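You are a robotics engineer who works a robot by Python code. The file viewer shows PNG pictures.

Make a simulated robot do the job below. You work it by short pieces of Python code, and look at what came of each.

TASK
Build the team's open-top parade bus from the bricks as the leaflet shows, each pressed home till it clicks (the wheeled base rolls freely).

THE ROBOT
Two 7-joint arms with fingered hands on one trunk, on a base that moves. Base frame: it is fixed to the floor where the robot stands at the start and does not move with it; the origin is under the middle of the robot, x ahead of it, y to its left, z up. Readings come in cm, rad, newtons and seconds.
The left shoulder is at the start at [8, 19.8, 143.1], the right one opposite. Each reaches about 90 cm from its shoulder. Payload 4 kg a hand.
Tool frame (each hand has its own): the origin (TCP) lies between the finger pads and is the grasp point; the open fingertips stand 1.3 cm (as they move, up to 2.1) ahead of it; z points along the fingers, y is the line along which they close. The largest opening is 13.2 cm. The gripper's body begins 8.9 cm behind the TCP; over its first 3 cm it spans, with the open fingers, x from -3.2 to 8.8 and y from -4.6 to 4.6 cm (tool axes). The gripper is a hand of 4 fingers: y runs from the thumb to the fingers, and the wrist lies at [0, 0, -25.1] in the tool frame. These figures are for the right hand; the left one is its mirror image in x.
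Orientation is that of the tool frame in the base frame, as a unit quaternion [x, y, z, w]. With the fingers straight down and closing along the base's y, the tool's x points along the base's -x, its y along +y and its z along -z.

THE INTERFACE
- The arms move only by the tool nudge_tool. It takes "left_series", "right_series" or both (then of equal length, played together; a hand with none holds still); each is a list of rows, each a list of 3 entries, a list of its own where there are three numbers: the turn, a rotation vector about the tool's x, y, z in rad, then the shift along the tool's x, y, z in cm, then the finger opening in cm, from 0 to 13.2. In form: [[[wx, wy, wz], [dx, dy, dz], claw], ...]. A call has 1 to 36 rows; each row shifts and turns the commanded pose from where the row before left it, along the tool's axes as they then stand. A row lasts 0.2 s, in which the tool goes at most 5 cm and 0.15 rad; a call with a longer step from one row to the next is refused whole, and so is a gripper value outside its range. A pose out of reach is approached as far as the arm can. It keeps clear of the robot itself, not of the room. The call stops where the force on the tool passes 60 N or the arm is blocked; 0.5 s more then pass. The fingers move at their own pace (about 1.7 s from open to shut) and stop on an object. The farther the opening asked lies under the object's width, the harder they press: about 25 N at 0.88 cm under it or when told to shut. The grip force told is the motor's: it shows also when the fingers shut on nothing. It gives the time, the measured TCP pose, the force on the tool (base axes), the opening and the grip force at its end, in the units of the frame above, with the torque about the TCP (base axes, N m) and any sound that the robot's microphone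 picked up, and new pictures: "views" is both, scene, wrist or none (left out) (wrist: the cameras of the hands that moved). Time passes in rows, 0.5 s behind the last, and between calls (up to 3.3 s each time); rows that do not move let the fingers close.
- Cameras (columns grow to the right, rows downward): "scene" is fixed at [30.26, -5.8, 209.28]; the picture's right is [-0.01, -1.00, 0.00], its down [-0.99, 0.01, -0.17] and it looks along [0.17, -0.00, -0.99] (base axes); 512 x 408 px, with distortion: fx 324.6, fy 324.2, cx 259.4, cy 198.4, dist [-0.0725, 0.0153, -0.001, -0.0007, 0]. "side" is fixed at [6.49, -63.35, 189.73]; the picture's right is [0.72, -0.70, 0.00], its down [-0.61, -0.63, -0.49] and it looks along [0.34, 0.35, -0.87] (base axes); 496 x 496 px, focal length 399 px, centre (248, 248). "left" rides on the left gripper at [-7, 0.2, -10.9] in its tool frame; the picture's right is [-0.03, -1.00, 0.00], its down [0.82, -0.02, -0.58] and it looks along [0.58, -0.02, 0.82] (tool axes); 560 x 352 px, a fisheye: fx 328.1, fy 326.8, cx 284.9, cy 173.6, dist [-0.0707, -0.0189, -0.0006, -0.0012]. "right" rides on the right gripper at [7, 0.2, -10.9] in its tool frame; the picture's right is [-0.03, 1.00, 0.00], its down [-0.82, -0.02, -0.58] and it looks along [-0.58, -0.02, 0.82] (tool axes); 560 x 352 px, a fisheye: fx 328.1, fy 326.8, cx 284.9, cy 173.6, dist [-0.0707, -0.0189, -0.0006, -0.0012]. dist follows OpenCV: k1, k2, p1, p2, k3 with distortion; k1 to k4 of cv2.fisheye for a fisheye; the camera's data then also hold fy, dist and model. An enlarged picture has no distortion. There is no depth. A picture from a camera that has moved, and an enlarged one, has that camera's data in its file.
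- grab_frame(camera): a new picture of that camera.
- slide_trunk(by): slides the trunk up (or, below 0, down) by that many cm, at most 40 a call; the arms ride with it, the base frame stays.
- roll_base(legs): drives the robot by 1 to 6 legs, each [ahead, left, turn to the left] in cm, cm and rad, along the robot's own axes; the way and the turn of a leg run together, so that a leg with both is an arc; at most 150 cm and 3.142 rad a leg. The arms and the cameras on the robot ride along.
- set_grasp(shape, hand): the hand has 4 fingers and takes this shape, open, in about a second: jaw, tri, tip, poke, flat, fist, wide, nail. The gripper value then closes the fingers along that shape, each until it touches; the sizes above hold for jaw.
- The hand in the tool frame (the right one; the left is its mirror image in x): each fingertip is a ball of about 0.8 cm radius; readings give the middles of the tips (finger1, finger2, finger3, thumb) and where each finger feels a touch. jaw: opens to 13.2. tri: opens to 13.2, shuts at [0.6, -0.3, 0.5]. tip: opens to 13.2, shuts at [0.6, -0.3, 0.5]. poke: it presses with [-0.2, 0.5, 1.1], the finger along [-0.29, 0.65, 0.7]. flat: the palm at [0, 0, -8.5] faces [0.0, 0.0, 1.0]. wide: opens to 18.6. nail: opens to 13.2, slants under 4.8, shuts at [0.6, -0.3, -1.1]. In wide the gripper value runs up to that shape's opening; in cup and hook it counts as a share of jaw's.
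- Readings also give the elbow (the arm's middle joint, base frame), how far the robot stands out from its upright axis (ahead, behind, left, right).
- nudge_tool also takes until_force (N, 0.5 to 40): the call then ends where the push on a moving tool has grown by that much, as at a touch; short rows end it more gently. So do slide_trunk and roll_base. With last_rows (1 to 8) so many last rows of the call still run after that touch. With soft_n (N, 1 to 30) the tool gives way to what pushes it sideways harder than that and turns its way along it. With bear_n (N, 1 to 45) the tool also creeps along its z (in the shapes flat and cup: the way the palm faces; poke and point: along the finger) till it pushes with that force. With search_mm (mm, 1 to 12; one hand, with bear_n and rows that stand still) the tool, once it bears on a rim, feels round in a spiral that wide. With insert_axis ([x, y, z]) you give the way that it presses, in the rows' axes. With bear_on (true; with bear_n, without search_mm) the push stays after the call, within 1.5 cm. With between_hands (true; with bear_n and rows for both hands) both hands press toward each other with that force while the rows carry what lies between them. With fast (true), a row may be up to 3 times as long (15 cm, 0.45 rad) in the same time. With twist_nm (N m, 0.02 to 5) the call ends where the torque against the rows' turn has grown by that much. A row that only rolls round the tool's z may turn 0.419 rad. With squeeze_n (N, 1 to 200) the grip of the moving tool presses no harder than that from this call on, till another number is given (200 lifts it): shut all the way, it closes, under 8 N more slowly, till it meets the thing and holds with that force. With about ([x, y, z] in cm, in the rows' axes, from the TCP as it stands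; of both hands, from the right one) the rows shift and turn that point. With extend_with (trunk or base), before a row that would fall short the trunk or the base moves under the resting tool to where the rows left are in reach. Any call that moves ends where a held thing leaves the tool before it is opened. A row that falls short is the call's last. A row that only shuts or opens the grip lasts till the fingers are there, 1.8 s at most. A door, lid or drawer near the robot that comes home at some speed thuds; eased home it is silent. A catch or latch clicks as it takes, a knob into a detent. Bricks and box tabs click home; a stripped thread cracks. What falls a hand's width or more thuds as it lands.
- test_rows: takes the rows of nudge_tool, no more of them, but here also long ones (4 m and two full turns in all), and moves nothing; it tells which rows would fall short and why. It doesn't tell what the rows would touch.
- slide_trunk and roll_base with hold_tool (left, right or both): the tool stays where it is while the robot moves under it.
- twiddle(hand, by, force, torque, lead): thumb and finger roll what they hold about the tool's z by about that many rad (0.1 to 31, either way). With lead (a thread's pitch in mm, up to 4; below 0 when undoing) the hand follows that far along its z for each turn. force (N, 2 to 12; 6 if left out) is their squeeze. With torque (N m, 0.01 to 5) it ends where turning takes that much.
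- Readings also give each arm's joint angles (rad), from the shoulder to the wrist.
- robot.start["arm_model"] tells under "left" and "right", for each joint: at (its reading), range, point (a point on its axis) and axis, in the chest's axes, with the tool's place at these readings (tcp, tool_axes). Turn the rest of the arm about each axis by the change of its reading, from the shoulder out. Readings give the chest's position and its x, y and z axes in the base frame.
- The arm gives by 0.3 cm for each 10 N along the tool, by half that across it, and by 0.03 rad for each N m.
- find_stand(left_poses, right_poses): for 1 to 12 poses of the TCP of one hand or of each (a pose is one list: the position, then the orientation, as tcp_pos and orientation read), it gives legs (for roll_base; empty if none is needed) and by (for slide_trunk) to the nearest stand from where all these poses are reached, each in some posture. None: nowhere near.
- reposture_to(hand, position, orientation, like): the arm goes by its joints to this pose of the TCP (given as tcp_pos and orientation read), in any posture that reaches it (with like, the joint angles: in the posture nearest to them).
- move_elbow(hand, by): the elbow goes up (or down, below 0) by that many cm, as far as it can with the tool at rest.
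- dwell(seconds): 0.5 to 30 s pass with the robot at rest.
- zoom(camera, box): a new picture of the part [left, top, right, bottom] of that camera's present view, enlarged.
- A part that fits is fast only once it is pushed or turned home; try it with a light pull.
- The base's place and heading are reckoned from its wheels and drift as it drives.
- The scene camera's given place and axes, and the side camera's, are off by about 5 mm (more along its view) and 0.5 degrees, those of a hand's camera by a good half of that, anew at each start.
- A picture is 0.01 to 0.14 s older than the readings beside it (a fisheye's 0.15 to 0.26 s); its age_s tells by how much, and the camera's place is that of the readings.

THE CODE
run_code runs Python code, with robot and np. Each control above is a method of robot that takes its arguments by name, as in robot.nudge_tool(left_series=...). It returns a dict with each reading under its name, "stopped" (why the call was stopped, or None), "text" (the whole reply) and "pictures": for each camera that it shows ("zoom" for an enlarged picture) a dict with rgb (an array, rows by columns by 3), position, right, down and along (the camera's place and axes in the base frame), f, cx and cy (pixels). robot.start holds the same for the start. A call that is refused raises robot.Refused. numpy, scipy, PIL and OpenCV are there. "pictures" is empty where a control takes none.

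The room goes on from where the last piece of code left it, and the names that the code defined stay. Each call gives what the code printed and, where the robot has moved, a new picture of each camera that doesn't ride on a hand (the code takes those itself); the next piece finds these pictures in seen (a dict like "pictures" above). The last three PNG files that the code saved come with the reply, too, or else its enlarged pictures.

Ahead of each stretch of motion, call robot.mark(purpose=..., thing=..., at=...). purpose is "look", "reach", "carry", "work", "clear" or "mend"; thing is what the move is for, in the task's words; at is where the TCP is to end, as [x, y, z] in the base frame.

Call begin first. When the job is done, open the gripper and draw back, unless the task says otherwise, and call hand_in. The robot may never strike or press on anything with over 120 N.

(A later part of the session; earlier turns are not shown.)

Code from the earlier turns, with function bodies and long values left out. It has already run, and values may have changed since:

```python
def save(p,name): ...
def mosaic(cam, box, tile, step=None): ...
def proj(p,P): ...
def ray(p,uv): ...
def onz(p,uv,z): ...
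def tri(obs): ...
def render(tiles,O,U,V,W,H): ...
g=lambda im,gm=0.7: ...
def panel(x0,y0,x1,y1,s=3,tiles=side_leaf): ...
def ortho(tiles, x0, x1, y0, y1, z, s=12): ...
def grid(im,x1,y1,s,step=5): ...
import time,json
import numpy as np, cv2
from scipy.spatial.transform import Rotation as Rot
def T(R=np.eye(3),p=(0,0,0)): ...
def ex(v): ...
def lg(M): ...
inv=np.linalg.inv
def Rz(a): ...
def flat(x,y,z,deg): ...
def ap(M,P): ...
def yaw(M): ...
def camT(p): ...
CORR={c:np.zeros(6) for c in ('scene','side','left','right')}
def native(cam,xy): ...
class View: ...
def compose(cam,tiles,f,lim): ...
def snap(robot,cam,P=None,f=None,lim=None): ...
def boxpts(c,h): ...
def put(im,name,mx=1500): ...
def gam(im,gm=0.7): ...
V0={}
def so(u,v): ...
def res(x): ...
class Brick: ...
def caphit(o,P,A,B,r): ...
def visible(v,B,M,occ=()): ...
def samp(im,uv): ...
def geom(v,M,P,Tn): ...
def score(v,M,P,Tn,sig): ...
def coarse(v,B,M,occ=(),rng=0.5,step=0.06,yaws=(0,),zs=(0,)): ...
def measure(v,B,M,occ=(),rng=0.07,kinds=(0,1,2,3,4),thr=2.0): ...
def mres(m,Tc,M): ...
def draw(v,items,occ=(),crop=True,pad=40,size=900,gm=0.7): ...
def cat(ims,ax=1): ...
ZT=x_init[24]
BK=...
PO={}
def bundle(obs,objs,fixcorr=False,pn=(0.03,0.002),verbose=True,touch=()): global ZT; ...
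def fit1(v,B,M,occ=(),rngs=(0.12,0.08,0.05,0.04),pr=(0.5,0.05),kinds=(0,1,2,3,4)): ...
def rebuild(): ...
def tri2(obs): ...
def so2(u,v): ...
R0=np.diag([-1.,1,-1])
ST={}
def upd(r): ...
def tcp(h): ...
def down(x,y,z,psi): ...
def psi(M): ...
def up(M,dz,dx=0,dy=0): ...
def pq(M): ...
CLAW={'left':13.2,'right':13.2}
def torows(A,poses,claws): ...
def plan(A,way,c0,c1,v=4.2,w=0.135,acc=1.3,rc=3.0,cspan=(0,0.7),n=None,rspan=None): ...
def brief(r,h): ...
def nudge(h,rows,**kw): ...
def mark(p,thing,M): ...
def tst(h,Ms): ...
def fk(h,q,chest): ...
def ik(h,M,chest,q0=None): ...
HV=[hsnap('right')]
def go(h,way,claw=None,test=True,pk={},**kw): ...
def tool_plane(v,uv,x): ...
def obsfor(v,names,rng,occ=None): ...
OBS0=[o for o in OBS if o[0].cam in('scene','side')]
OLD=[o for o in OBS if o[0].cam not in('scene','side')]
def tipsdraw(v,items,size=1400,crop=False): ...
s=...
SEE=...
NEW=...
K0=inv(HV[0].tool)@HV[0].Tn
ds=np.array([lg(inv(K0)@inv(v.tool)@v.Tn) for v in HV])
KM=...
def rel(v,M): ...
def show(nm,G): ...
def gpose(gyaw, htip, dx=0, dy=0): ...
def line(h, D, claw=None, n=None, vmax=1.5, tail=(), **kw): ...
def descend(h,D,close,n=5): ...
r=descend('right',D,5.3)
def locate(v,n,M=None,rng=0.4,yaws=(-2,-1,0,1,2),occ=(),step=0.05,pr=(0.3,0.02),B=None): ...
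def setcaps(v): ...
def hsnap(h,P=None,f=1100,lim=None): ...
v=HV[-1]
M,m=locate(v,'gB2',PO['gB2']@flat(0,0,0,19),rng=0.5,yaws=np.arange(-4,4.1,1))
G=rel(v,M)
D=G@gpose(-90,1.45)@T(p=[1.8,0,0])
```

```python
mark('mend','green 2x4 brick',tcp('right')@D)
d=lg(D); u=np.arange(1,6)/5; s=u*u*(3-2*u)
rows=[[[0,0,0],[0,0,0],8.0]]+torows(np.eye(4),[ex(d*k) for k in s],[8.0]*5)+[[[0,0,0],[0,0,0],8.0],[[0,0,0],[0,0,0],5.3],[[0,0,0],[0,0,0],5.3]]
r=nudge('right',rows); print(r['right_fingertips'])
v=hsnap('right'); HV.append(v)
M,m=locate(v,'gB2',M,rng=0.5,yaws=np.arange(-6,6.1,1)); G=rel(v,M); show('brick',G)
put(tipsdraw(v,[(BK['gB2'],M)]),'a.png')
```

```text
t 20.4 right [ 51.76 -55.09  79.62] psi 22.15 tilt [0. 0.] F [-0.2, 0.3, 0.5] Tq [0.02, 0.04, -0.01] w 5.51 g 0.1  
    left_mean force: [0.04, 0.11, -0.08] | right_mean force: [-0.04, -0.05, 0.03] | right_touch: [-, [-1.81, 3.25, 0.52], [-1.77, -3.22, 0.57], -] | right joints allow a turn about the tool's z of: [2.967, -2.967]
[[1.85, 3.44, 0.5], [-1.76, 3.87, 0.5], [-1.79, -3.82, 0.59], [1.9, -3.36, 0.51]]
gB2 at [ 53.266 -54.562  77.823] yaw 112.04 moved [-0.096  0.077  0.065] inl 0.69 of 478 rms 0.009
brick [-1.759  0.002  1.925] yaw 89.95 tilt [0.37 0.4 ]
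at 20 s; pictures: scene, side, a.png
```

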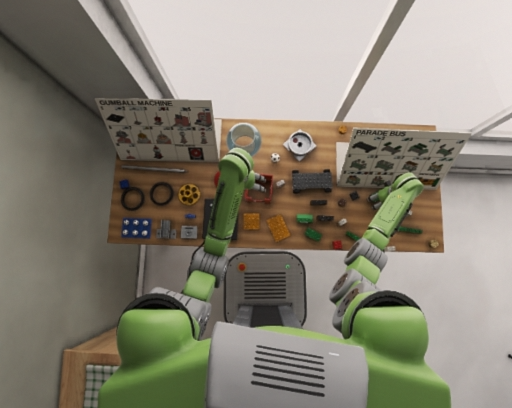

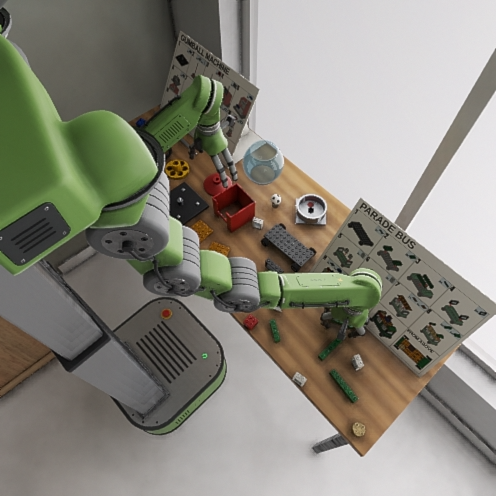

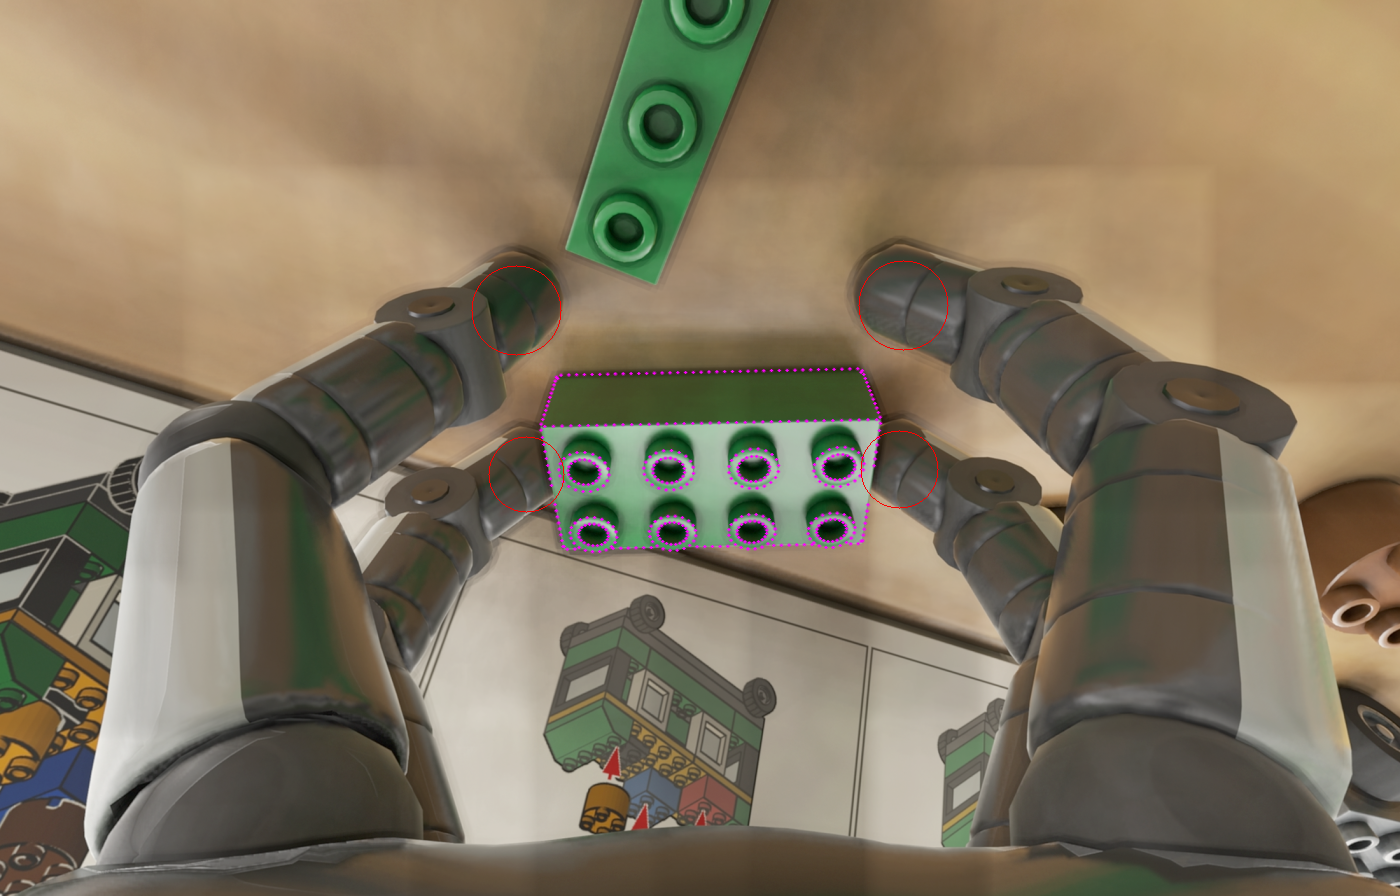

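```python
def handsph(h,w):
    S=[];sx=1 if h=='right' else -1
    y=w/2+0.8;k=np.clip((7.4-y)/4,0,1.3)
    for x in(-1.8,1.8):
        for s in(-1,1):
            t=np.array([x,s*y,0.5]);j1=t+[0,s*(0.4+0.95*k),-1.4];j2=np.array([x,s*(6.5-0.65*k),-4.0]);b=np.array([x,s*3.2,-8.6])
            for a,c,r0,r1,n in((t,j1,.8,.95,3),(j1,j2,.95,1.12,4),(j2,b,1.12,1.25,4)):
                for u in np.arange(n)/n: S.append([*(a+u*(c-a)),r0+u*(r1-r0)])
    for yy in(-2,2):
        for z in(-11.5,-14): S.append([0,yy,z,3.4])
    S+=[[0,0,-18,4.6],[0,0,-25,7.0],[7*sx,0.2,-11.5,2.2],[5*sx,0,-15,1.5]]
    return np.array(S)
def obox(M,lo,hi):
    lo=np.array(lo,float);hi=np.array(hi,float);return (inv(M@T(p=(lo+hi)/2)),(hi-lo)/2)
Lb=np.array([57.8,-37.76,77.8]);Lx=np.array([56.0,-79.57,77.8])-Lb;Lx/=np.linalg.norm(Lx);Lu=np.array([72.66,-38.3,104.2])-Lb;Lu-=Lx*(Lu@Lx);LH=np.linalg.norm(Lu);Lu/=LH
Ln=np.cross(Lx,Lu);ML=T(np.stack([Lx,Lu,Ln],1),Lb)
FIX={'leaflet':obox(ML,[0,0,-0.6 if Ln[0]<0 else 0],[42,LH,0 if Ln[0]<0 else 0.6]),'leaf foot':obox(flat(57.8,-37.76,ZT,-2.4),[0,-42,0],[19.1,0,0.5]),
 'housing':obox(flat(60.7,-10.9,ZT,-6),[-10.3,0,0],[0,10.3,9.3]),'hopper':obox(flat(75.3,-23,ZT,42),[-5,-5,0],[5,5,4.8]),'ball':obox(flat(69.3,-12.1,ZT,0),[-1.8,-1.8,0],[1.8,1.8,5.3]),
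 'globe':obox(flat(76,0.5,ZT,0),[-7,-7,0],[7,7,13]),'dark plate':obox(flat(44,10,ZT,-2),[-8.5,-7.3,0],[8.5,7.3,1.3])}
LIVE=[k for k in PO if k not in('gB','gB2')]
BUS=[('base',np.eye(4))]
def obstacles(skip=()):
    O={k:v for k,v in FIX.items() if k not in skip}
    for n in LIVE:
        if n in skip or n=='base': continue
        B=BK[n];O[n]=obox(PO[n],[-B.a,-B.b,0],[B.a,B.b,B.h]);O[n+'^']=obox(PO[n],[-B.a+.31,-B.b+.31,0],[B.a-.31,B.b-.31,B.h+.42])
    for n,Lm in BUS:
        if n in skip: continue
        B=BK[n];O['bus:'+n]=obox(PO['base']@Lm,[-B.a,-B.b,0],[B.a,B.b,B.h]);O['bus:'+n+'^']=obox(PO['base']@Lm,[-B.a+.31,-B.b+.31,0],[B.a-.31,B.b-.31,B.h+.42])
    for s in(-1,1): O['wheels%d'%s]=obox(PO['base'],[s*6.4-1.4,-4.9,0],[s*6.4+1.4,4.9,2.8])
    return O
def clear(h,poses,claws,held=None,skip=(),lim=1.5,sub=3):
    O=obstacles(skip);res={};o='left' if h=='right' else 'right'
    So=handsph(o,ST[o+'_gripper_width']);Po=ap(tcp(o),So[:,:3]);e=np.array(ST[o+'_elbow']);wr=ap(tcp(o),[0,0,-25])
    Po=np.vstack([Po]+[wr+u*(e-wr) for u in np.linspace(0.15,1,6)]);Ro=np.r_[So[:,3],[5.5]*6]
    seq=[]
    for i,(M,c) in enumerate(zip(poses,claws)):
        if i:
            d=lg(inv(poses[i-1])@M)
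            for u in np.arange(1,sub)/sub: seq.append((i,poses[i-1]@ex(d*u),c))
        seq.append((i,M,c))
    for i,M,c in seq:
        S=handsph(h,c);P=ap(M,S[:,:3]);R=S[:,3]
        wr=ap(M,[0,0,-25]);sh=np.array(ST['chest position'])+[7.8,19.8 if h=='left' else -19.8,0];d=sh-wr;d[2]=0;d/=np.linalg.norm(d)
        P=np.vstack([P]+[wr+d*u for u in(6,12,18,24)]);R=np.r_[R,[5.5]*4]
        if held:
            B,G=held;q=np.array([[a,b,z] for a in np.linspace(-B.a,B.a,B.nx+1) for b in np.linspace(-B.b,B.b,B.ny+1) for z in(0,B.h)]);P=np.vstack([P,ap(M@G,q)]);R=np.r_[R,np.zeros(len(q))]
        for k,(Mi,hf) in O.items():
            q=np.abs(ap(Mi,P))-hf;dd=np.linalg.norm(np.maximum(q,0),axis=1)+np.minimum(q.max(1),0)-R;j=dd.argmin()
            if dd[j]<res.get(k,(9e9,))[0]: res[k]=(round(float(dd[j]),2),i,int(j))
        dd=(np.linalg.norm(P[:,None]-Po[None],axis=2)-R[:,None]-Ro[None]).min()
        if dd<res.get('other',(9e9,))[0]: res['other']=(round(float(dd),2),i,0)
    return {k:v for k,v in sorted(res.items(),key=lambda t:t[1][0]) if v[0]<(lim if k not in('other','leaflet') else 4)}
def slot(cx,cy,z,deg): return flat(cx,cy,z,deg)
SL=dict(gB2=slot(6.4,0,3.2,90),gA=slot(-6.4,0,3.2,90))
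def placepose(n,G,psi0,base=None):
    # choose among the brick's symmetric turns the one whose hand yaw is nearest psi0
    B=BK[n];ks=(0,) if B.kind=='slope' else (0,90,180,270) if B.nx==B.ny else (0,180);base=PO['base'] if base is None else base
    c=[(abs((psi(base@SL[n]@flat(0,0,0,k)@inv(G))-psi0+180)%360-180),k) for k in ks];SL[n]=SL[n]@flat(0,0,0,min(c)[1])
    return base@SL[n]@inv(G)
GH=G.copy()
Gi=T(R0@Rz(np.radians(yaw(T(R0)@G))),G[:3,3])
tg=placepose('gB2',Gi,-89); print(tg[:3,3],psi(tg))
A=tcp('right'); hov=up(tg,1.3)
way=[up(A,6.5,-0.5,0),[52.5,-34,87],up(hov,2.5),hov]
ps,cl=plan(A,way,5.3,4.6,cspan=(0.2,0.4),rspan=(0.1,0.92)); print(len(ps)); print(clear('right',ps+[tg],[6.4]*len(ps)+[7.4],held=(BK['gB2'],G)))
```

```text
[ 59.805 -31.774  82.871] -88.99754515576835
20
{'bus:base^': (-0.43, 20, 76), 'lA': (-0.1, 0, 22), 'bus:base': (-0.01, 20, 76), 'lA^': (0.2, 1, 22), 'wheels1': (0.38, 20, 82), 'leaf foot': (1.0, 0, 56), 'leaflet': (1.11, 0, 56)}
at 20 s; pictures: none, as the robot has not moved
```

```python
mark('carry','green 2x4 brick',tg)
way=[up(A,6.5),[52.5,-34,87],up(hov,2.5),hov]
r=go('right',way,claw=4.6,pk=dict(cspan=(0.2,0.4),rspan=(0.1,0.92))); print(r['right_fingertips'])
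v=hsnap('right'); HV.append(v)
def held_world(v,G): return v.pose()@inv(KM[v.cam]@ex(CORR[v.cam]))@G
Mh,m=locate(v,'gB2',held_world(v,GH),rng=0.3,pr=(0.3,0.1)); G=rel(v,Mh); show('held',G)
Mb,m=locate(v,'base',occ=[(BK['gB2'],Mh)],rng=0.4,yaws=(-.5,0,.5)); show('base',rel(v,Mb))
put(tipsdraw(v,[(BK['gB2'],Mh),(BK['base'],Mb)]),'a.png')
E=inv(Mb@SL['gB2'])@Mh; print('held in slot frame',lg(E)[:3],np.degrees(lg(E)[3:]))
```

```text
t 24.9 right [ 59.73 -31.85  84.23] psi -88.70 tilt [-0.24 -0.41] F [-0.1, 0.3, 0.8] Tq [-0.04, 0.0, -0.02] w 4.84 g 0.1  
    right_touch: [-, [-1.8, 3.19, 0.62], [-1.73, -3.16, 0.66], -] | right joints allow a turn about the tool's z of: [0.524, -5.411]
[[1.8, 3.1, 0.56], [-1.72, 3.64, 0.64], [-1.82, -3.72, 0.59], [1.87, -2.97, 0.45]]
gB2 at [ 59.594 -33.638  82.274] yaw 1.35 moved [ 0.008 -0.019 -0.044] inl 0.73 of 473 rms 0.008
held [-1.778  0.009  1.969] yaw 89.97 tilt [0.26 0.19]
base at [ 59.572 -27.071  77.751] yaw -88.94 moved [-0.159  0.062  0.005] inl 0.77 of 456 rms 0.008
base [4.815 0.125 6.451] yaw -0.32 tilt [-0.51  0.37]
held in slot frame [-0.12  -0.165  1.324] [-0.115 -0.318  0.289]
at 25 s; pictures: scene, side, a.png
```

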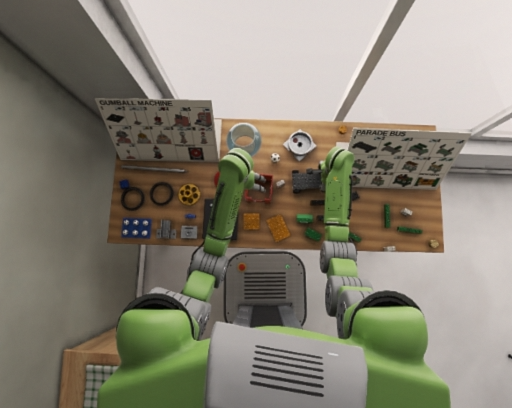

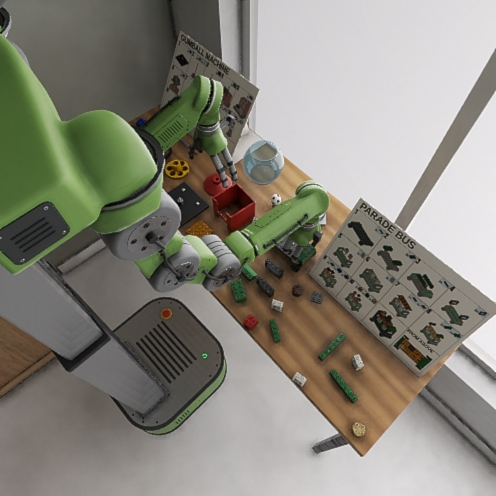

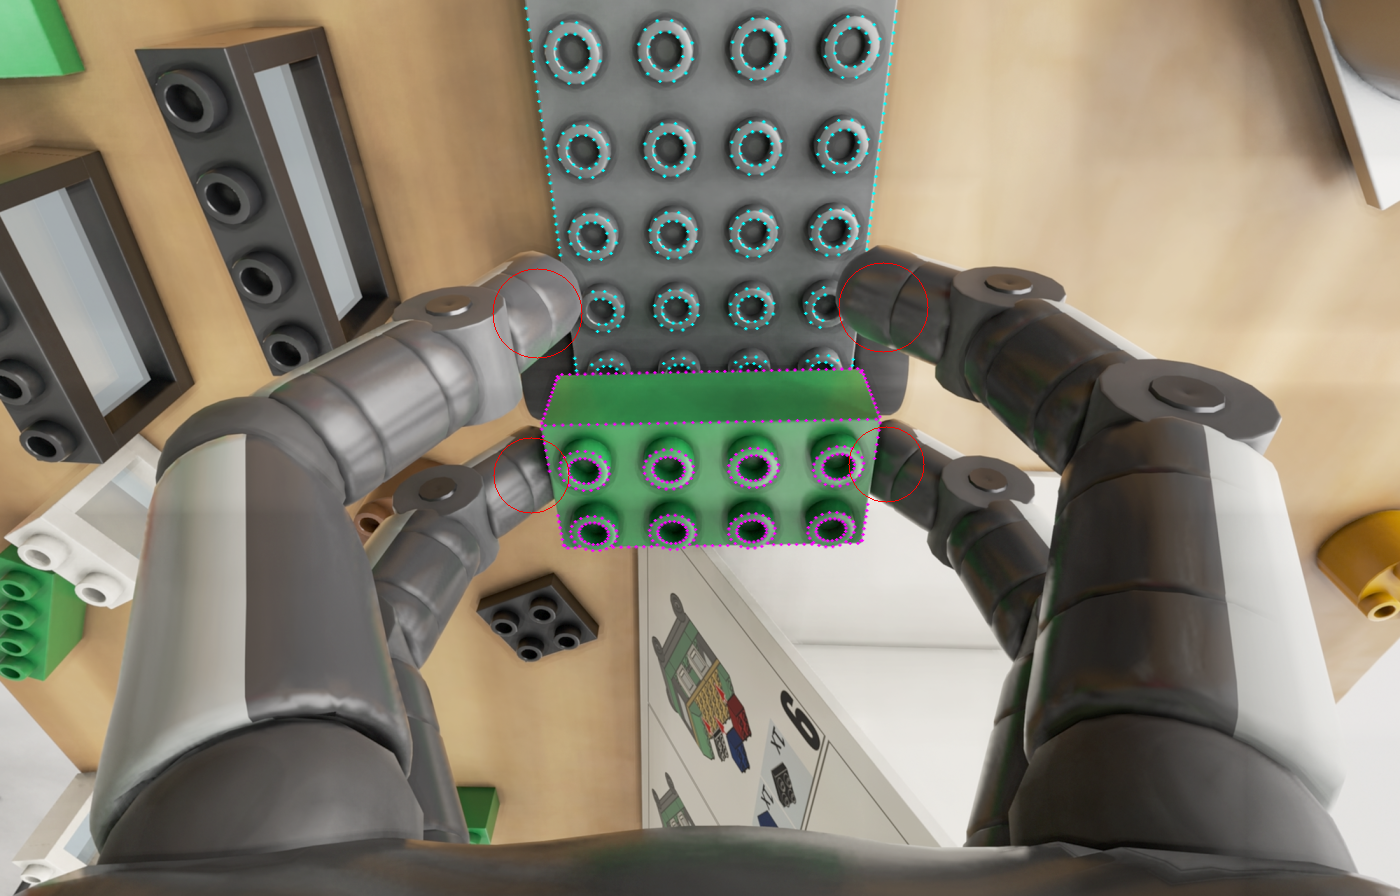

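```python
def busocc(): return [(BK[n],PO['base']@Lm) for n,Lm in BUS]
def align(h,v,Mh,Mb,n,z,tiltgain=1.0):
    G=rel(v,Mh); Tg=rel(v,Mb@SL[n]@T(p=[0,0,z]))
    e=lg(inv(G)@Tg); e[3:5]*=tiltgain
    return G@ex(e)@inv(G)
D=align('right',v,Mh,Mb,'gB2',0.6); print(lg(D))
r=line('right',D,n=3)
def look2(h,n,G,Mb,f=1300,rng=0.15,pic=True):
    v=hsnap(h,f=f,lim=(-0.55,0.55,-0.64,0.5))
    Mh,m1=locate(v,n,held_world(v,G),rng=rng,step=0.03,yaws=(-1,0,1),pr=(0.3,0.1))
    Mb,m2=locate(v,'base',Mb,occ=[(BK[n],Mh)],rng=0.24,step=0.04,yaws=(0,))
    E=lg(inv(Mb@SL[n])@Mh); print('held in slot frame',E[:3],np.degrees(E[3:])); show('held',rel(v,Mh))
    if pic: put(draw(v,[(BK[n],Mh),(BK['base'],Mb)],crop=False,size=1000),'a.png')
    return v,Mh,Mb
v,Mh,Mb=look2('right','gB2',G,Mb)
```

```text
[0.165 0.134 0.721 0.006 0.002 0.005]
t 26.0 right [ 59.91 -31.77  83.56] psi -89.19 tilt [0.16 0.  ] F [0.3, 0.6, -0.7] Tq [0.02, -0.01, -0.01] w 4.84 g 0.1  
    right_touch: [-, [-1.83, 3.19, 0.6], [-1.84, -3.25, 0.6], -] | right joints allow a turn about the tool's z of: [0.524, -5.411]
gB2 at [ 60.03  -33.462  81.543] yaw 0.92 moved [-0.003 -0.     0.014] inl 0.74 of 472 rms 0.008
base at [ 59.96  -26.865  77.676] yaw -88.67 moved [ 0.388  0.206 -0.075] inl 0.47 of 416 rms 0.013
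held in slot frame [ 0.07  -0.246  0.583] [ 0.857  2.637 -0.428]
held [-1.778  0.006  1.955] yaw 89.98 tilt [0.19 0.16]
at 26 s; pictures: scene, side, a.png
```

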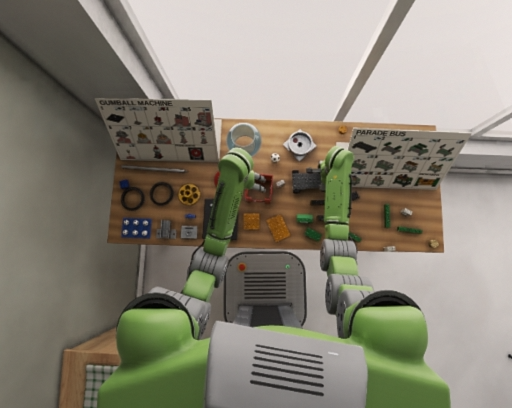

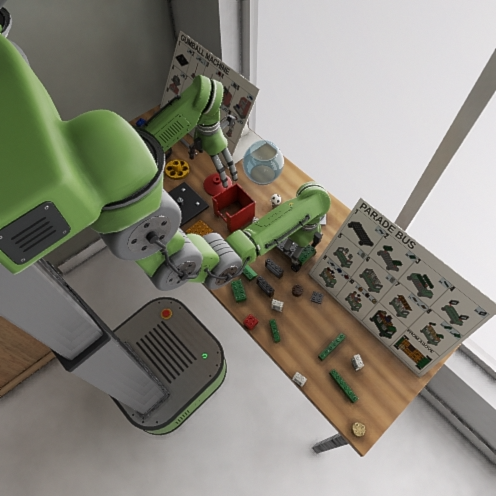

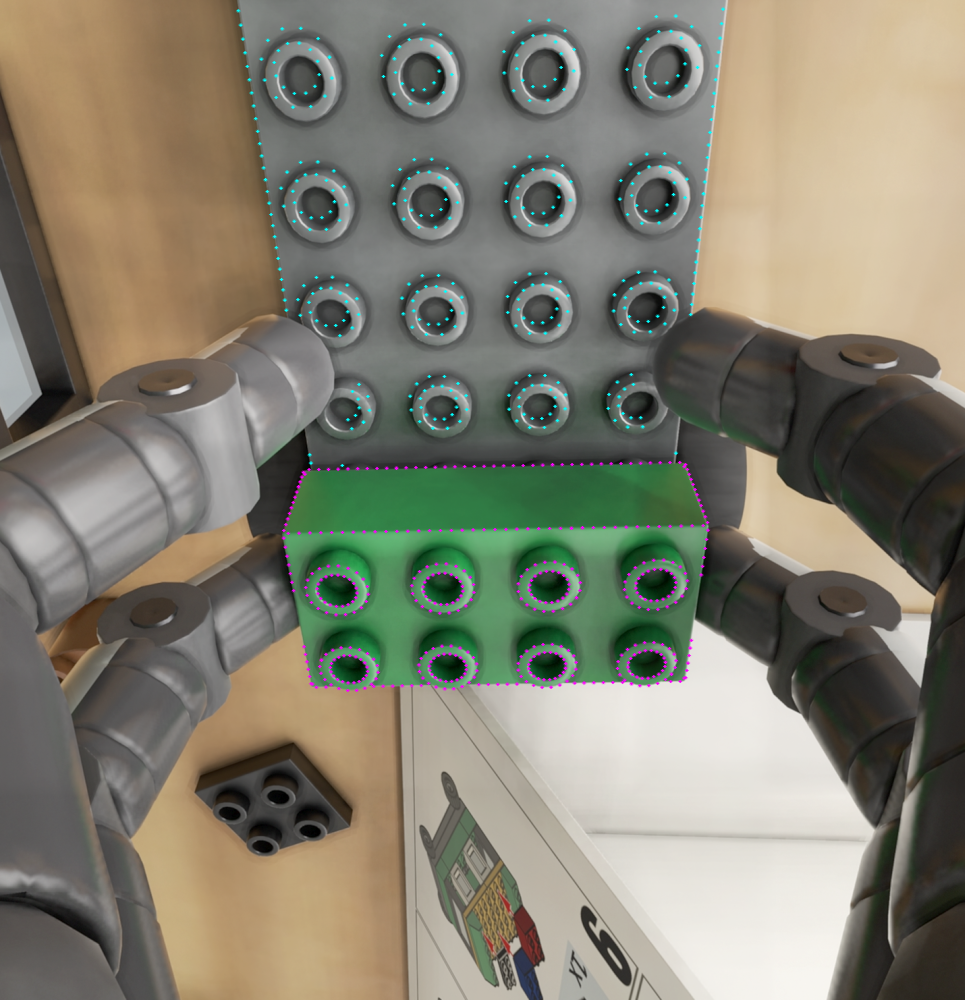

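```python
def cands(v,B,M,occ=(),rng=0.4,step=0.05,yaws=(0,),zs=(0,),k=6):
    ok=visible(v,B,M,occ)&(B.K<3); idx=np.where(ok)[0]
    if len(idx)<10: return []
    idx=idx[np.random.RandomState(0).permutation(len(idx))[:220]];P,Tn=B.P[idx],B.Tn[idx]
    g=np.arange(-rng,rng+1e-6,step);D=np.array([[a,b,z] for a in g for b in g for z in zs]);al=[]
    for yw in yaws:
        M1=M@flat(0,0,0,yw);uv,n,sc,C=geom(v,M1,P,Tn);sig=max(0.7,0.03*sc);im=v.sm(sig);kk=max(sig,1)
        U=v.pc(ap(C,P[None]+D[:,None]));S=np.sqrt(np.linalg.norm(samp(im,U+kk*n)-samp(im,U-kk*n),axis=-1)+1).mean(1)
        for i in np.argsort(-S)[:25]: al.append((S[i],M1@T(p=D[i]),U[i].mean(0)/sc))
    al.sort(key=lambda t:-t[0]);out=[]
    for s,M1,c in al:
        if all(np.linalg.norm(c-o[2])>0.07 for o in out): out.append((s,M1,c))
        if len(out)>=k: break
    return [o[1] for o in out]
def locate(v,n,M=None,rng=0.4,yaws=(-2,-1,0,1,2),occ=(),step=0.05,pr=(0.3,0.02),B=None,zs=(-0.12,0,0.12),quiet=False):
    B=B or BK[n]; M=PO[n] if M is None else M; best=None
    for M1 in cands(v,B,M,occ,rng,step,yaws,zs):
        M2,m=fit1(v,B,M1,occ,rngs=(0.08,0.07,0.05,0.04,0.04),pr=pr)
        if m is None: continue
        ok=visible(v,B,M2,occ); sc=m['sc']; s=score(v,M2,B.P[ok],B.Tn[ok],max(0.7,0.015*sc))*np.sqrt(m['n']/m['tot'])
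        if best is None or s>best[0]: best=(s,M2,m)
    if best is None: print(n,'NOT SEEN'); return M,None
    s,M2,m=best
    if not quiet: print(n,'at',M2[:3,3],'yaw %.2f'%yaw(M2),'moved',(M2[:3,3]-M[:3,3]),'inl %.2f of %d'%(m['n']/m['tot'],m['tot']),'rms %.3f'%m['rms'])
    return M2,m
t0=time.time()
Mb,m2=locate(v,'base',PO['base'],occ=[(BK['gB2'],Mh)],rng=0.45,yaws=(0,)); print(time.time()-t0)
E=lg(inv(Mb@SL['gB2'])@Mh); print('held in slot frame',E[:3],np.degrees(E[3:]))
put(draw(v,[(BK['gB2'],Mh),(BK['base'],Mb)],crop=False,size=1000),'a.png')
```

```text
base at [ 59.875 -26.967  77.741] yaw -88.98 moved [ 0.144  0.166 -0.005] inl 0.79 of 413 rms 0.008
2.2415895462036133
held in slot frame [ 0.022 -0.091  0.612] [ 0.044  0.059 -0.104]
at 26 s; pictures: a.png
```

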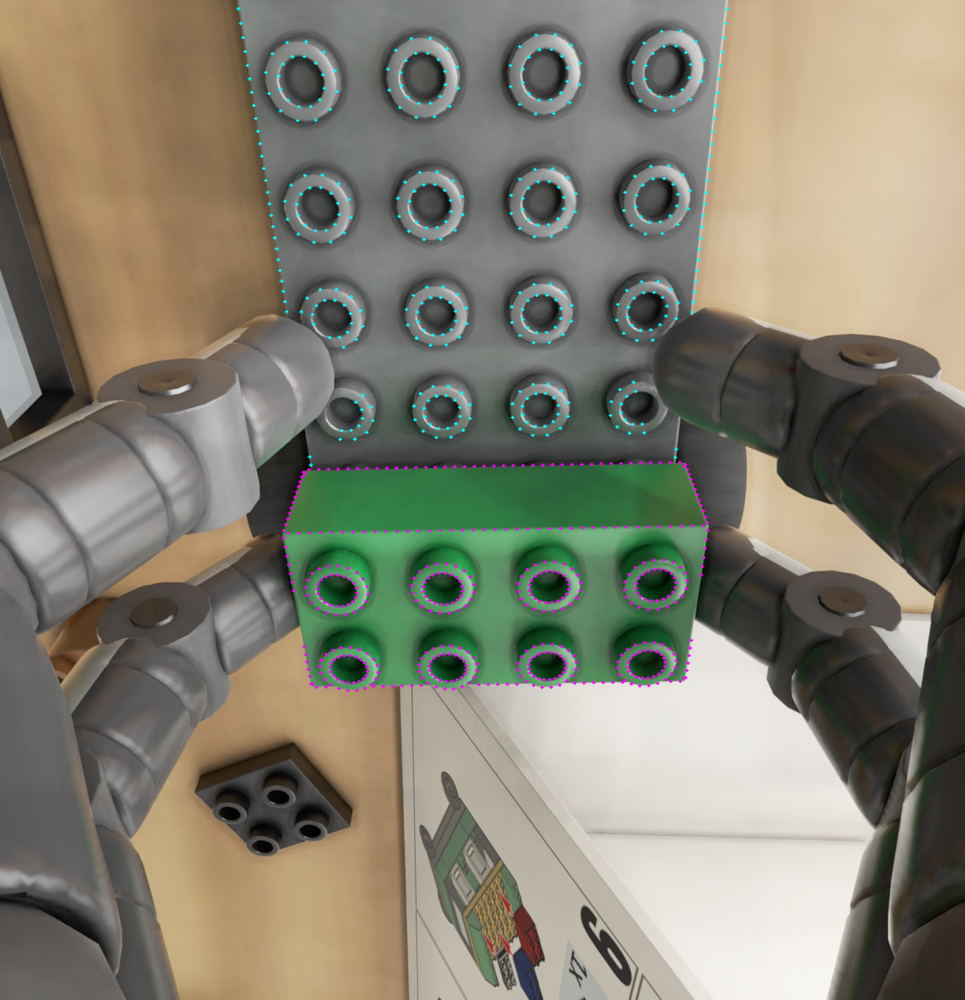

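```python
G=rel(v,Mh)
D=align('right',v,Mh,Mb,'gB2',0.55); d=lg(D); print(d)
mark('work','green 2x4 brick',tcp('right')@T(p=[0,0,0.6]))
c=CLAW['right']
rows=torows(np.eye(4),[D],[c])+[[[0,0,0],[0,0,0],c]]+[[[0,0,0],[0,0,0.15],c]]*7
r=nudge('right',rows,until_force=10); print(r['right_fingertips'])
def look2(h,n,G,Mb,f=1300,rng=0.15,pic=True,lim=(-0.55,0.55,-0.64,0.5)):
    v=hsnap(h,f=f,lim=lim)
    Mh,m1=locate(v,n,held_world(v,G),rng=rng,step=0.05,yaws=(-1,0,1),pr=(0.3,0.1))
    Mb,m2=locate(v,'base',Mb,occ=[(BK[n],Mh)],rng=0.45,yaws=(0,))
    E=lg(inv(Mb@SL[n])@Mh); print('held in slot frame',E[:3],np.degrees(E[3:])); show('held',rel(v,Mh))
    if pic: put(draw(v,[(BK[n],Mh),(BK['base'],Mb)],crop=False,size=1000),'a.png')
    return v,Mh,Mb
v,Mh,Mb=look2('right','gB2',G,PO['base'])
```

```text
[ 0.092 -0.027  0.063 -0.001 -0.001 -0.002]
t 28.2 right [ 59.85 -31.58  83.25] psi -89.35 tilt [ 0.16 -0.32] F [-1.2, -0.4, 3.6] Tq [-0.07, -0.01, -0.04] w 4.84 g 0.0 STOP stopped in row 9 (right hand): the force on the tool changed by as much as was asked; the commanded pose now lies on the row's line, as far along as the tool got
    right_touch: [-, [-1.79, 3.09, 0.45], [-1.81, -3.2, 0.68], -] | right joints allow a turn about the tool's z of: [0.524, -5.411] | stopped in row 9 (right hand): the force on the tool changed by as much as was asked; the commanded pose now lies on the row's line, as far along as the tool got
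[[1.8, 3.1, 0.56], [-1.83, 3.56, 0.51], [-1.82, -3.72, 0.59], [1.87, -2.97, 0.45]]
gB2 at [ 59.627 -33.369  81.326] yaw 0.81 moved [-0.064 -0.001  0.076] inl 0.75 of 472 rms 0.008
base at [ 59.508 -26.934  77.852] yaw -89.11 moved [-0.223  0.199  0.106] inl 0.80 of 402 rms 0.008
held in slot frame [-0.002 -0.013  0.315] [-0.441 -0.367 -0.084]
held [-1.779 -0.058  1.88 ] yaw 89.98 tilt [ 0.09 -0.2 ]
at 28 s; pictures: scene, side, a.png
```

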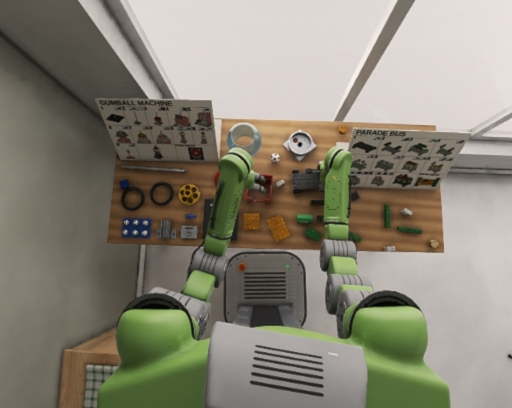

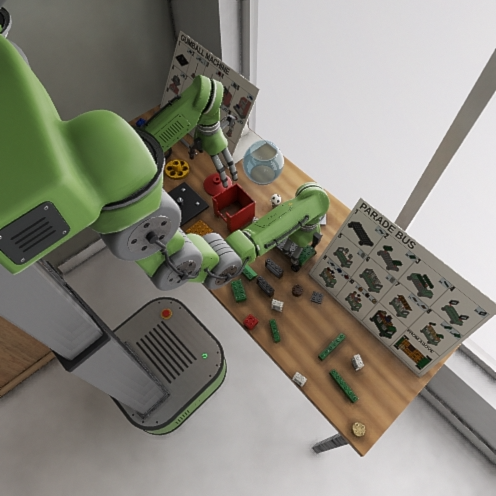

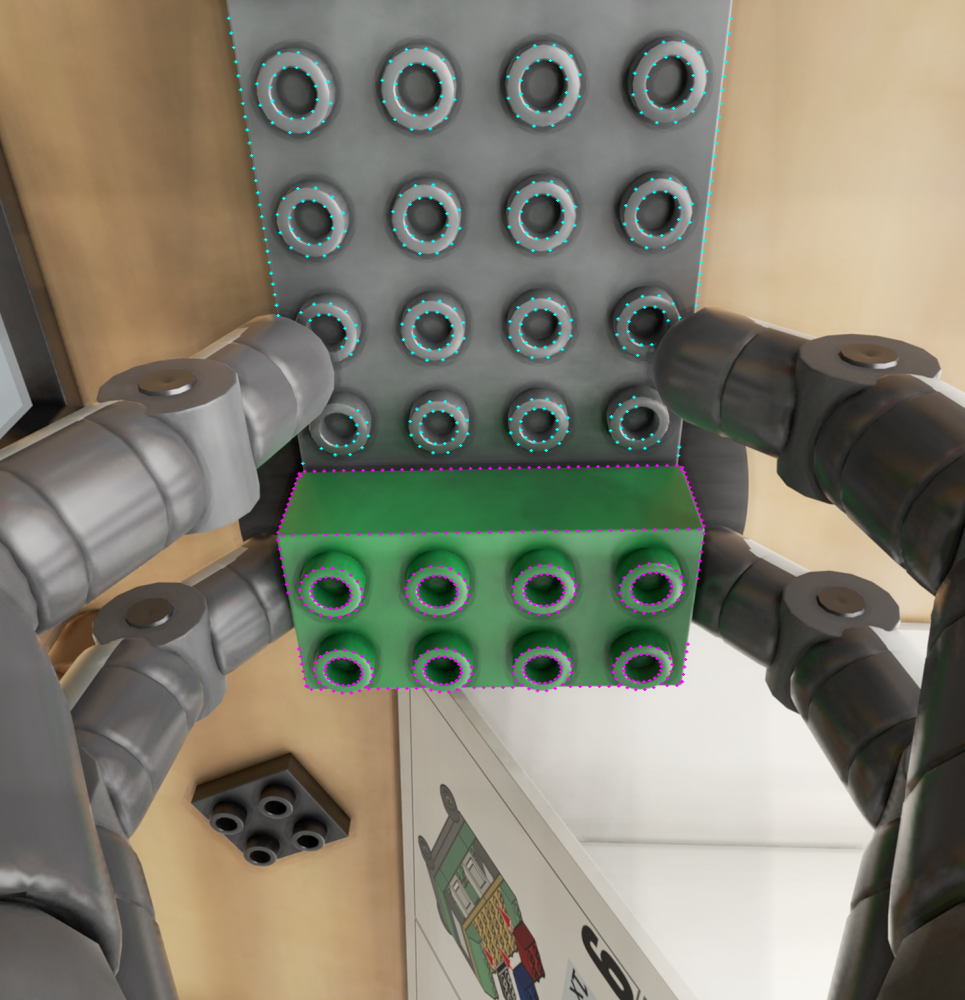

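```python
G=rel(v,Mh)
rows=[[[0,0,0],[0,0,0.2],c]]*8
r=nudge('right',rows,until_force=22); print(r['right_fingertips'])
v,Mh,Mb=look2('right','gB2',G,PO['base'],rng=0.3)
```

```text
t 30.4 right [ 60.18 -31.58  82.81] psi -89.19 tilt [ 0.01 -0.81] F [-2.9, -0.4, 6.2] Tq [-0.06, 0.07, 0.0] w 4.73 g 9.1 STOP stopped in row 8 (right hand): the force on the tool changed by as much as was asked; the commanded pose now lies on the row's line, as far along as the tool got
    right_touch: [[2.02, 2.47, 1.25], [-1.77, 2.92, 0.57], [-1.82, -3.48, 0.5], [1.96, -3.1, 1.35]] | right joints allow a turn about the tool's z of: [0.524, -5.411] | stopped in row 8 (right hand): the force on the tool changed by as much as was asked; the commanded pose now lies on the row's line, as far along as the tool got
[[1.82, 2.6, 0.53], [-1.79, 3.42, 0.51], [-1.82, -4.05, 0.49], [1.95, -2.85, 0.55]]
gB2 at [ 59.812 -33.658  81.094] yaw 0.99 moved [-0.202 -0.024  0.057] inl 0.76 of 476 rms 0.007
base at [ 59.681 -27.221  77.806] yaw -88.96 moved [-0.05  -0.087  0.06 ] inl 0.80 of 377 rms 0.008
held in slot frame [ 0.002 -0.018  0.127] [-2.457 -1.213 -0.063]
held [-1.801 -0.26   1.823] yaw 90.14 tilt [-1.27 -0.88]
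at 30 s; pictures: scene, side, a.png
```

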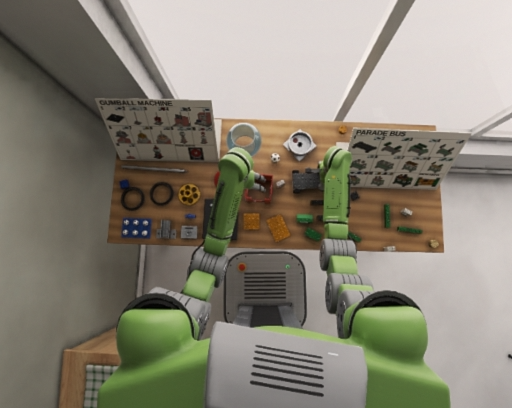

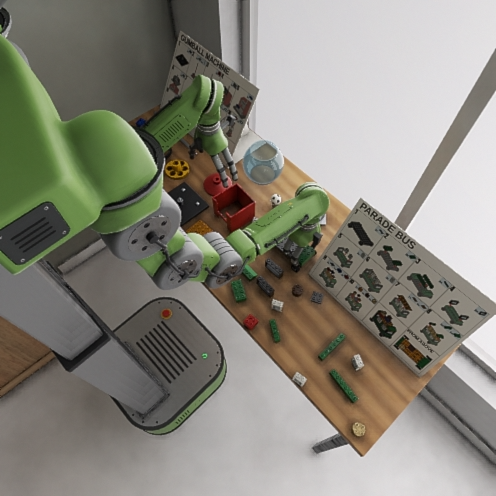

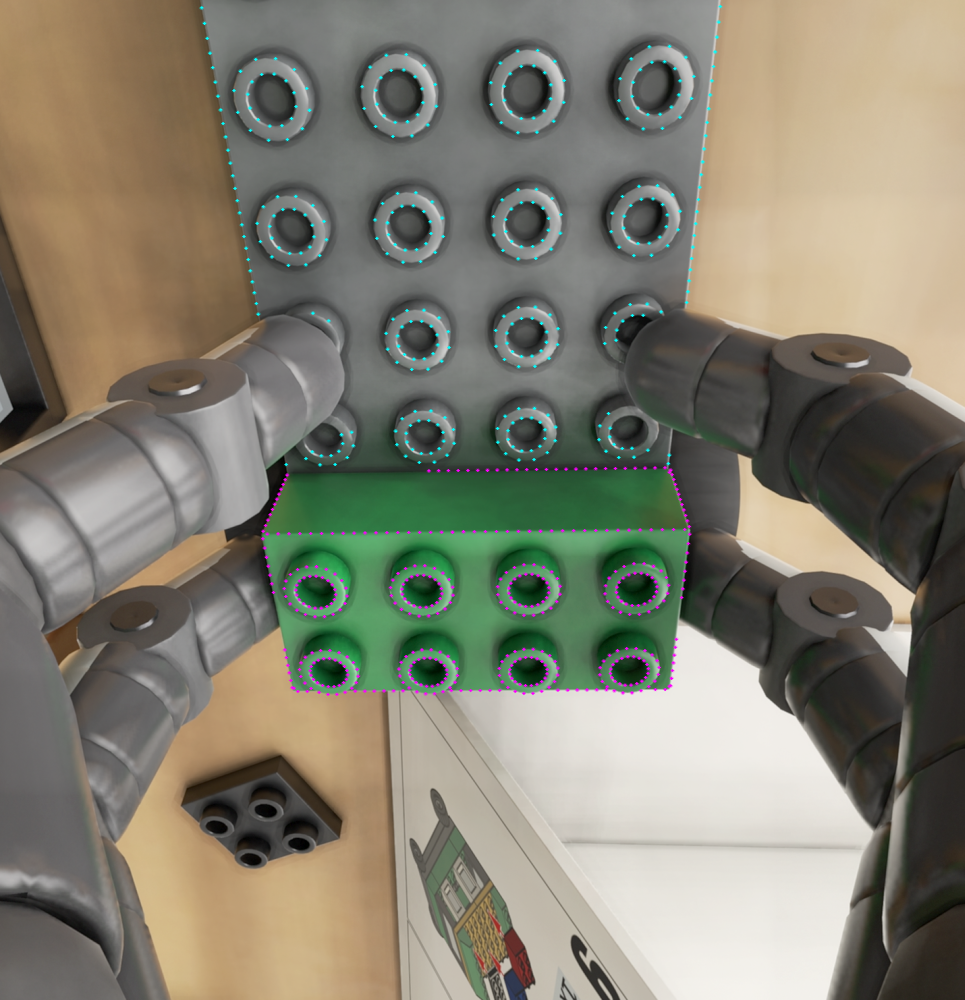

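```python
G=rel(v,Mh)
rows=[[[0,0,0],[0,-0.2,0],5.3]]+[[[0,0,0],[0,0,0],5.3]]*6
r=nudge('right',rows,bear_n=30); print(r['right_fingertips'])
v,Mh,Mb=look2('right','gB2',G,PO['base'],rng=0.3); print(np.degrees(lg(inv(PO['base'])@Mb)[3:]))
```

```text
t 32.3 right [ 60.04 -31.67  82.78] psi -89.19 tilt [-0.16 -0.49] F [-0.4, 0.2, 2.9] Tq [0.0, 0.02, -0.05] w 5.44 g 0.1  
    left_mean force: [0.11, 0.07, -0.17] | right_mean force: [0.57, 0.12, 3.11] | right_touch: [[1.97, 2.58, 1.14], [-1.82, 3.02, 0.46], [-1.75, -3.34, 0.49], -] | right joints allow a turn about the tool's z of: [0.524, -5.411]
[[1.78, 2.93, 0.47], [-1.86, 3.75, 0.42], [-1.82, -4.05, 0.49], [1.92, -3.47, 0.51]]
gB2 at [ 59.839 -33.302  81.045] yaw 0.94 moved [0.133 0.012 0.15 ] inl 0.75 of 486 rms 0.008
base at [ 59.708 -26.871  77.748] yaw -88.99 moved [-0.023  0.262  0.002] inl 0.80 of 412 rms 0.007
held in slot frame [ 0.001 -0.019  0.122] [-2.437 -1.179 -0.094]
held [-1.792 -0.126  1.673] yaw 90.10 tilt [-1.63 -0.71]
[-0.272  0.221  0.058]
at 32 s; pictures: scene, side, a.png
```

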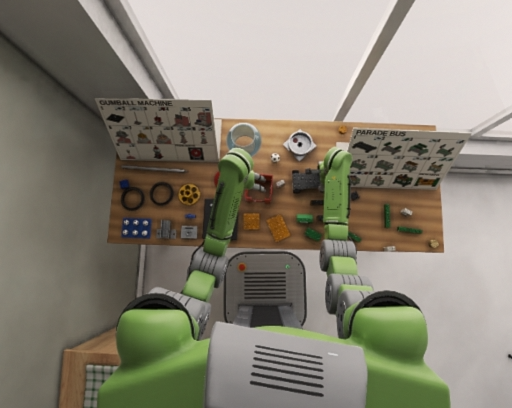

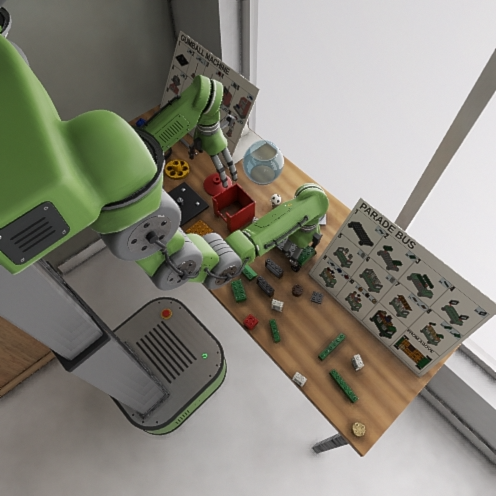

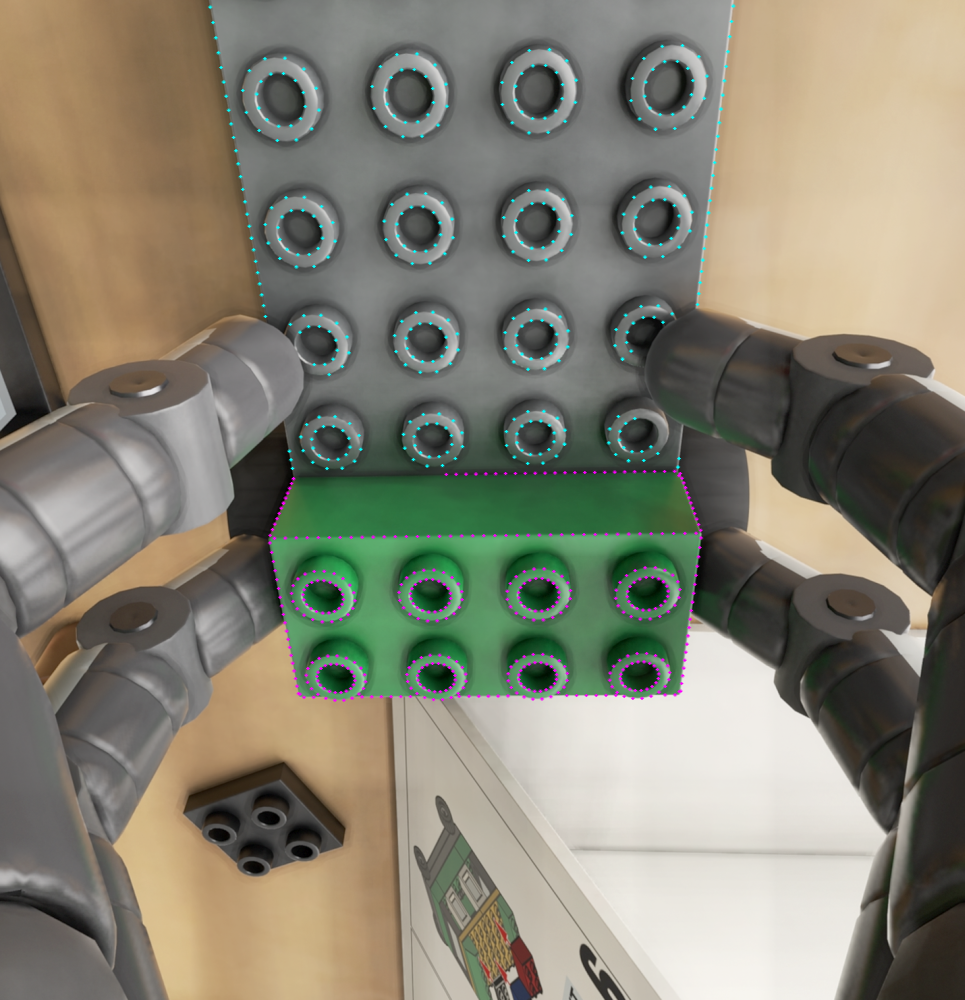

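```python
G=rel(v,Mh); Tb=rel(v,Mb@SL['gB2'])
gy=yaw(inv(Tb)@T(R0)); gy=round(gy/90)*90; print(gy)
Pc=Tb@gpose(gy,1.92+0.87+0.12)@T(p=[1.8,0,0]); print(lg(Pc))
mark('work','green 2x4 brick',tcp('right')@Pc)
top=Pc@T(p=[0,0,-0.9])
ps=[np.eye(4),ex(lg(top)*0.35),ex(lg(top)*0.8),top,top]
rows=torows(np.eye(4),ps,[7.2,7.2,7.2,6.0,1.6])
r=nudge('right',rows); print(r['right_fingertips'])
rows=[[[0,0,0],[0,0,0.3],1.6]]*2+[[[0,0,0],[0,0,0.2],1.6]]*12
r=nudge('right',rows,until_force=35); print(r['right_fingertips'])
def lookbus(h,n,Mb,f=1300,lim=(-0.55,0.55,-0.64,0.5),pic='a.png',lower=()):
    v=hsnap(h,f=f,lim=lim)
    Mb,m2=locate(v,'base',Mb,occ=[(BK[n],Mb@SL[n])],rng=0.45,yaws=(0,))
    Mh,m1=locate(v,n,Mb@SL[n],rng=0.15,yaws=(0,),pr=(0.3,0.1))
    E=lg(inv(Mb@SL[n])@Mh); print('brick in slot frame',E[:3],np.degrees(E[3:]))
    if pic: put(draw(v,[(BK[n],Mh),(BK['base'],Mb)],crop=False,size=1000),pic)
    return v,Mh,Mb
v,Mh,Mb=lookbus('right','gB2',PO['base'])
```

```text
-90
[-0.019 -0.106 -1.64   0.008  0.014 -0.003]
t 35.6 right [ 59.72 -31.58  85.26] psi -89.19 tilt [0.32 0.16] F [0.2, -0.4, 0.1] Tq [0.0, 0.03, 0.02] w 1.67 g 0.0  
    right joints allow a turn about the tool's z of: [0.524, -5.411]
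[[1.83, 1.59, 0.51], [-1.8, 1.58, 0.49], [-1.79, -1.48, 0.47], [1.98, -1.56, 0.44]]
t 38.7 right [ 60.28 -31.69  84.73] psi -89.68 tilt [-0.16 -1.3 ] F [-4.7, 0.2, 10.5] Tq [-0.18, 0.1, -0.08] w 1.37 g 0.1 STOP stopped in row 13 (right hand): the force on the tool changed by as much as was asked; the commanded pose now lies on the row's line, as far along as the tool got
    right_touch: [-, [-1.97, 1.97, 1.23], [-1.48, -1.56, 1.61], -] | right joints allow a turn about the tool's z of: [0.524, -5.411] | heard: click | stopped in row 13 (right hand): the force on the tool changed by as much as was asked; the commanded pose now lies on the row's line, as far along as the tool got
[[1.83, 1.59, 0.51], [-1.77, 1.52, 0.6], [-1.76, -1.73, 0.69], [1.98, -1.56, 0.44]]
base at [ 59.819 -27.01   77.69 ] yaw -88.22 moved [ 0.088  0.123 -0.056] inl 0.83 of 363 rms 0.007
gB2 at [ 60.02  -33.471  80.809] yaw 1.62 moved [-0.014 -0.043 -0.039] inl 0.70 of 243 rms 0.008
brick in slot frame [-0.015 -0.043 -0.038] [-0.43   0.138 -0.162]
at 39 s; pictures: scene, side, a.png
```

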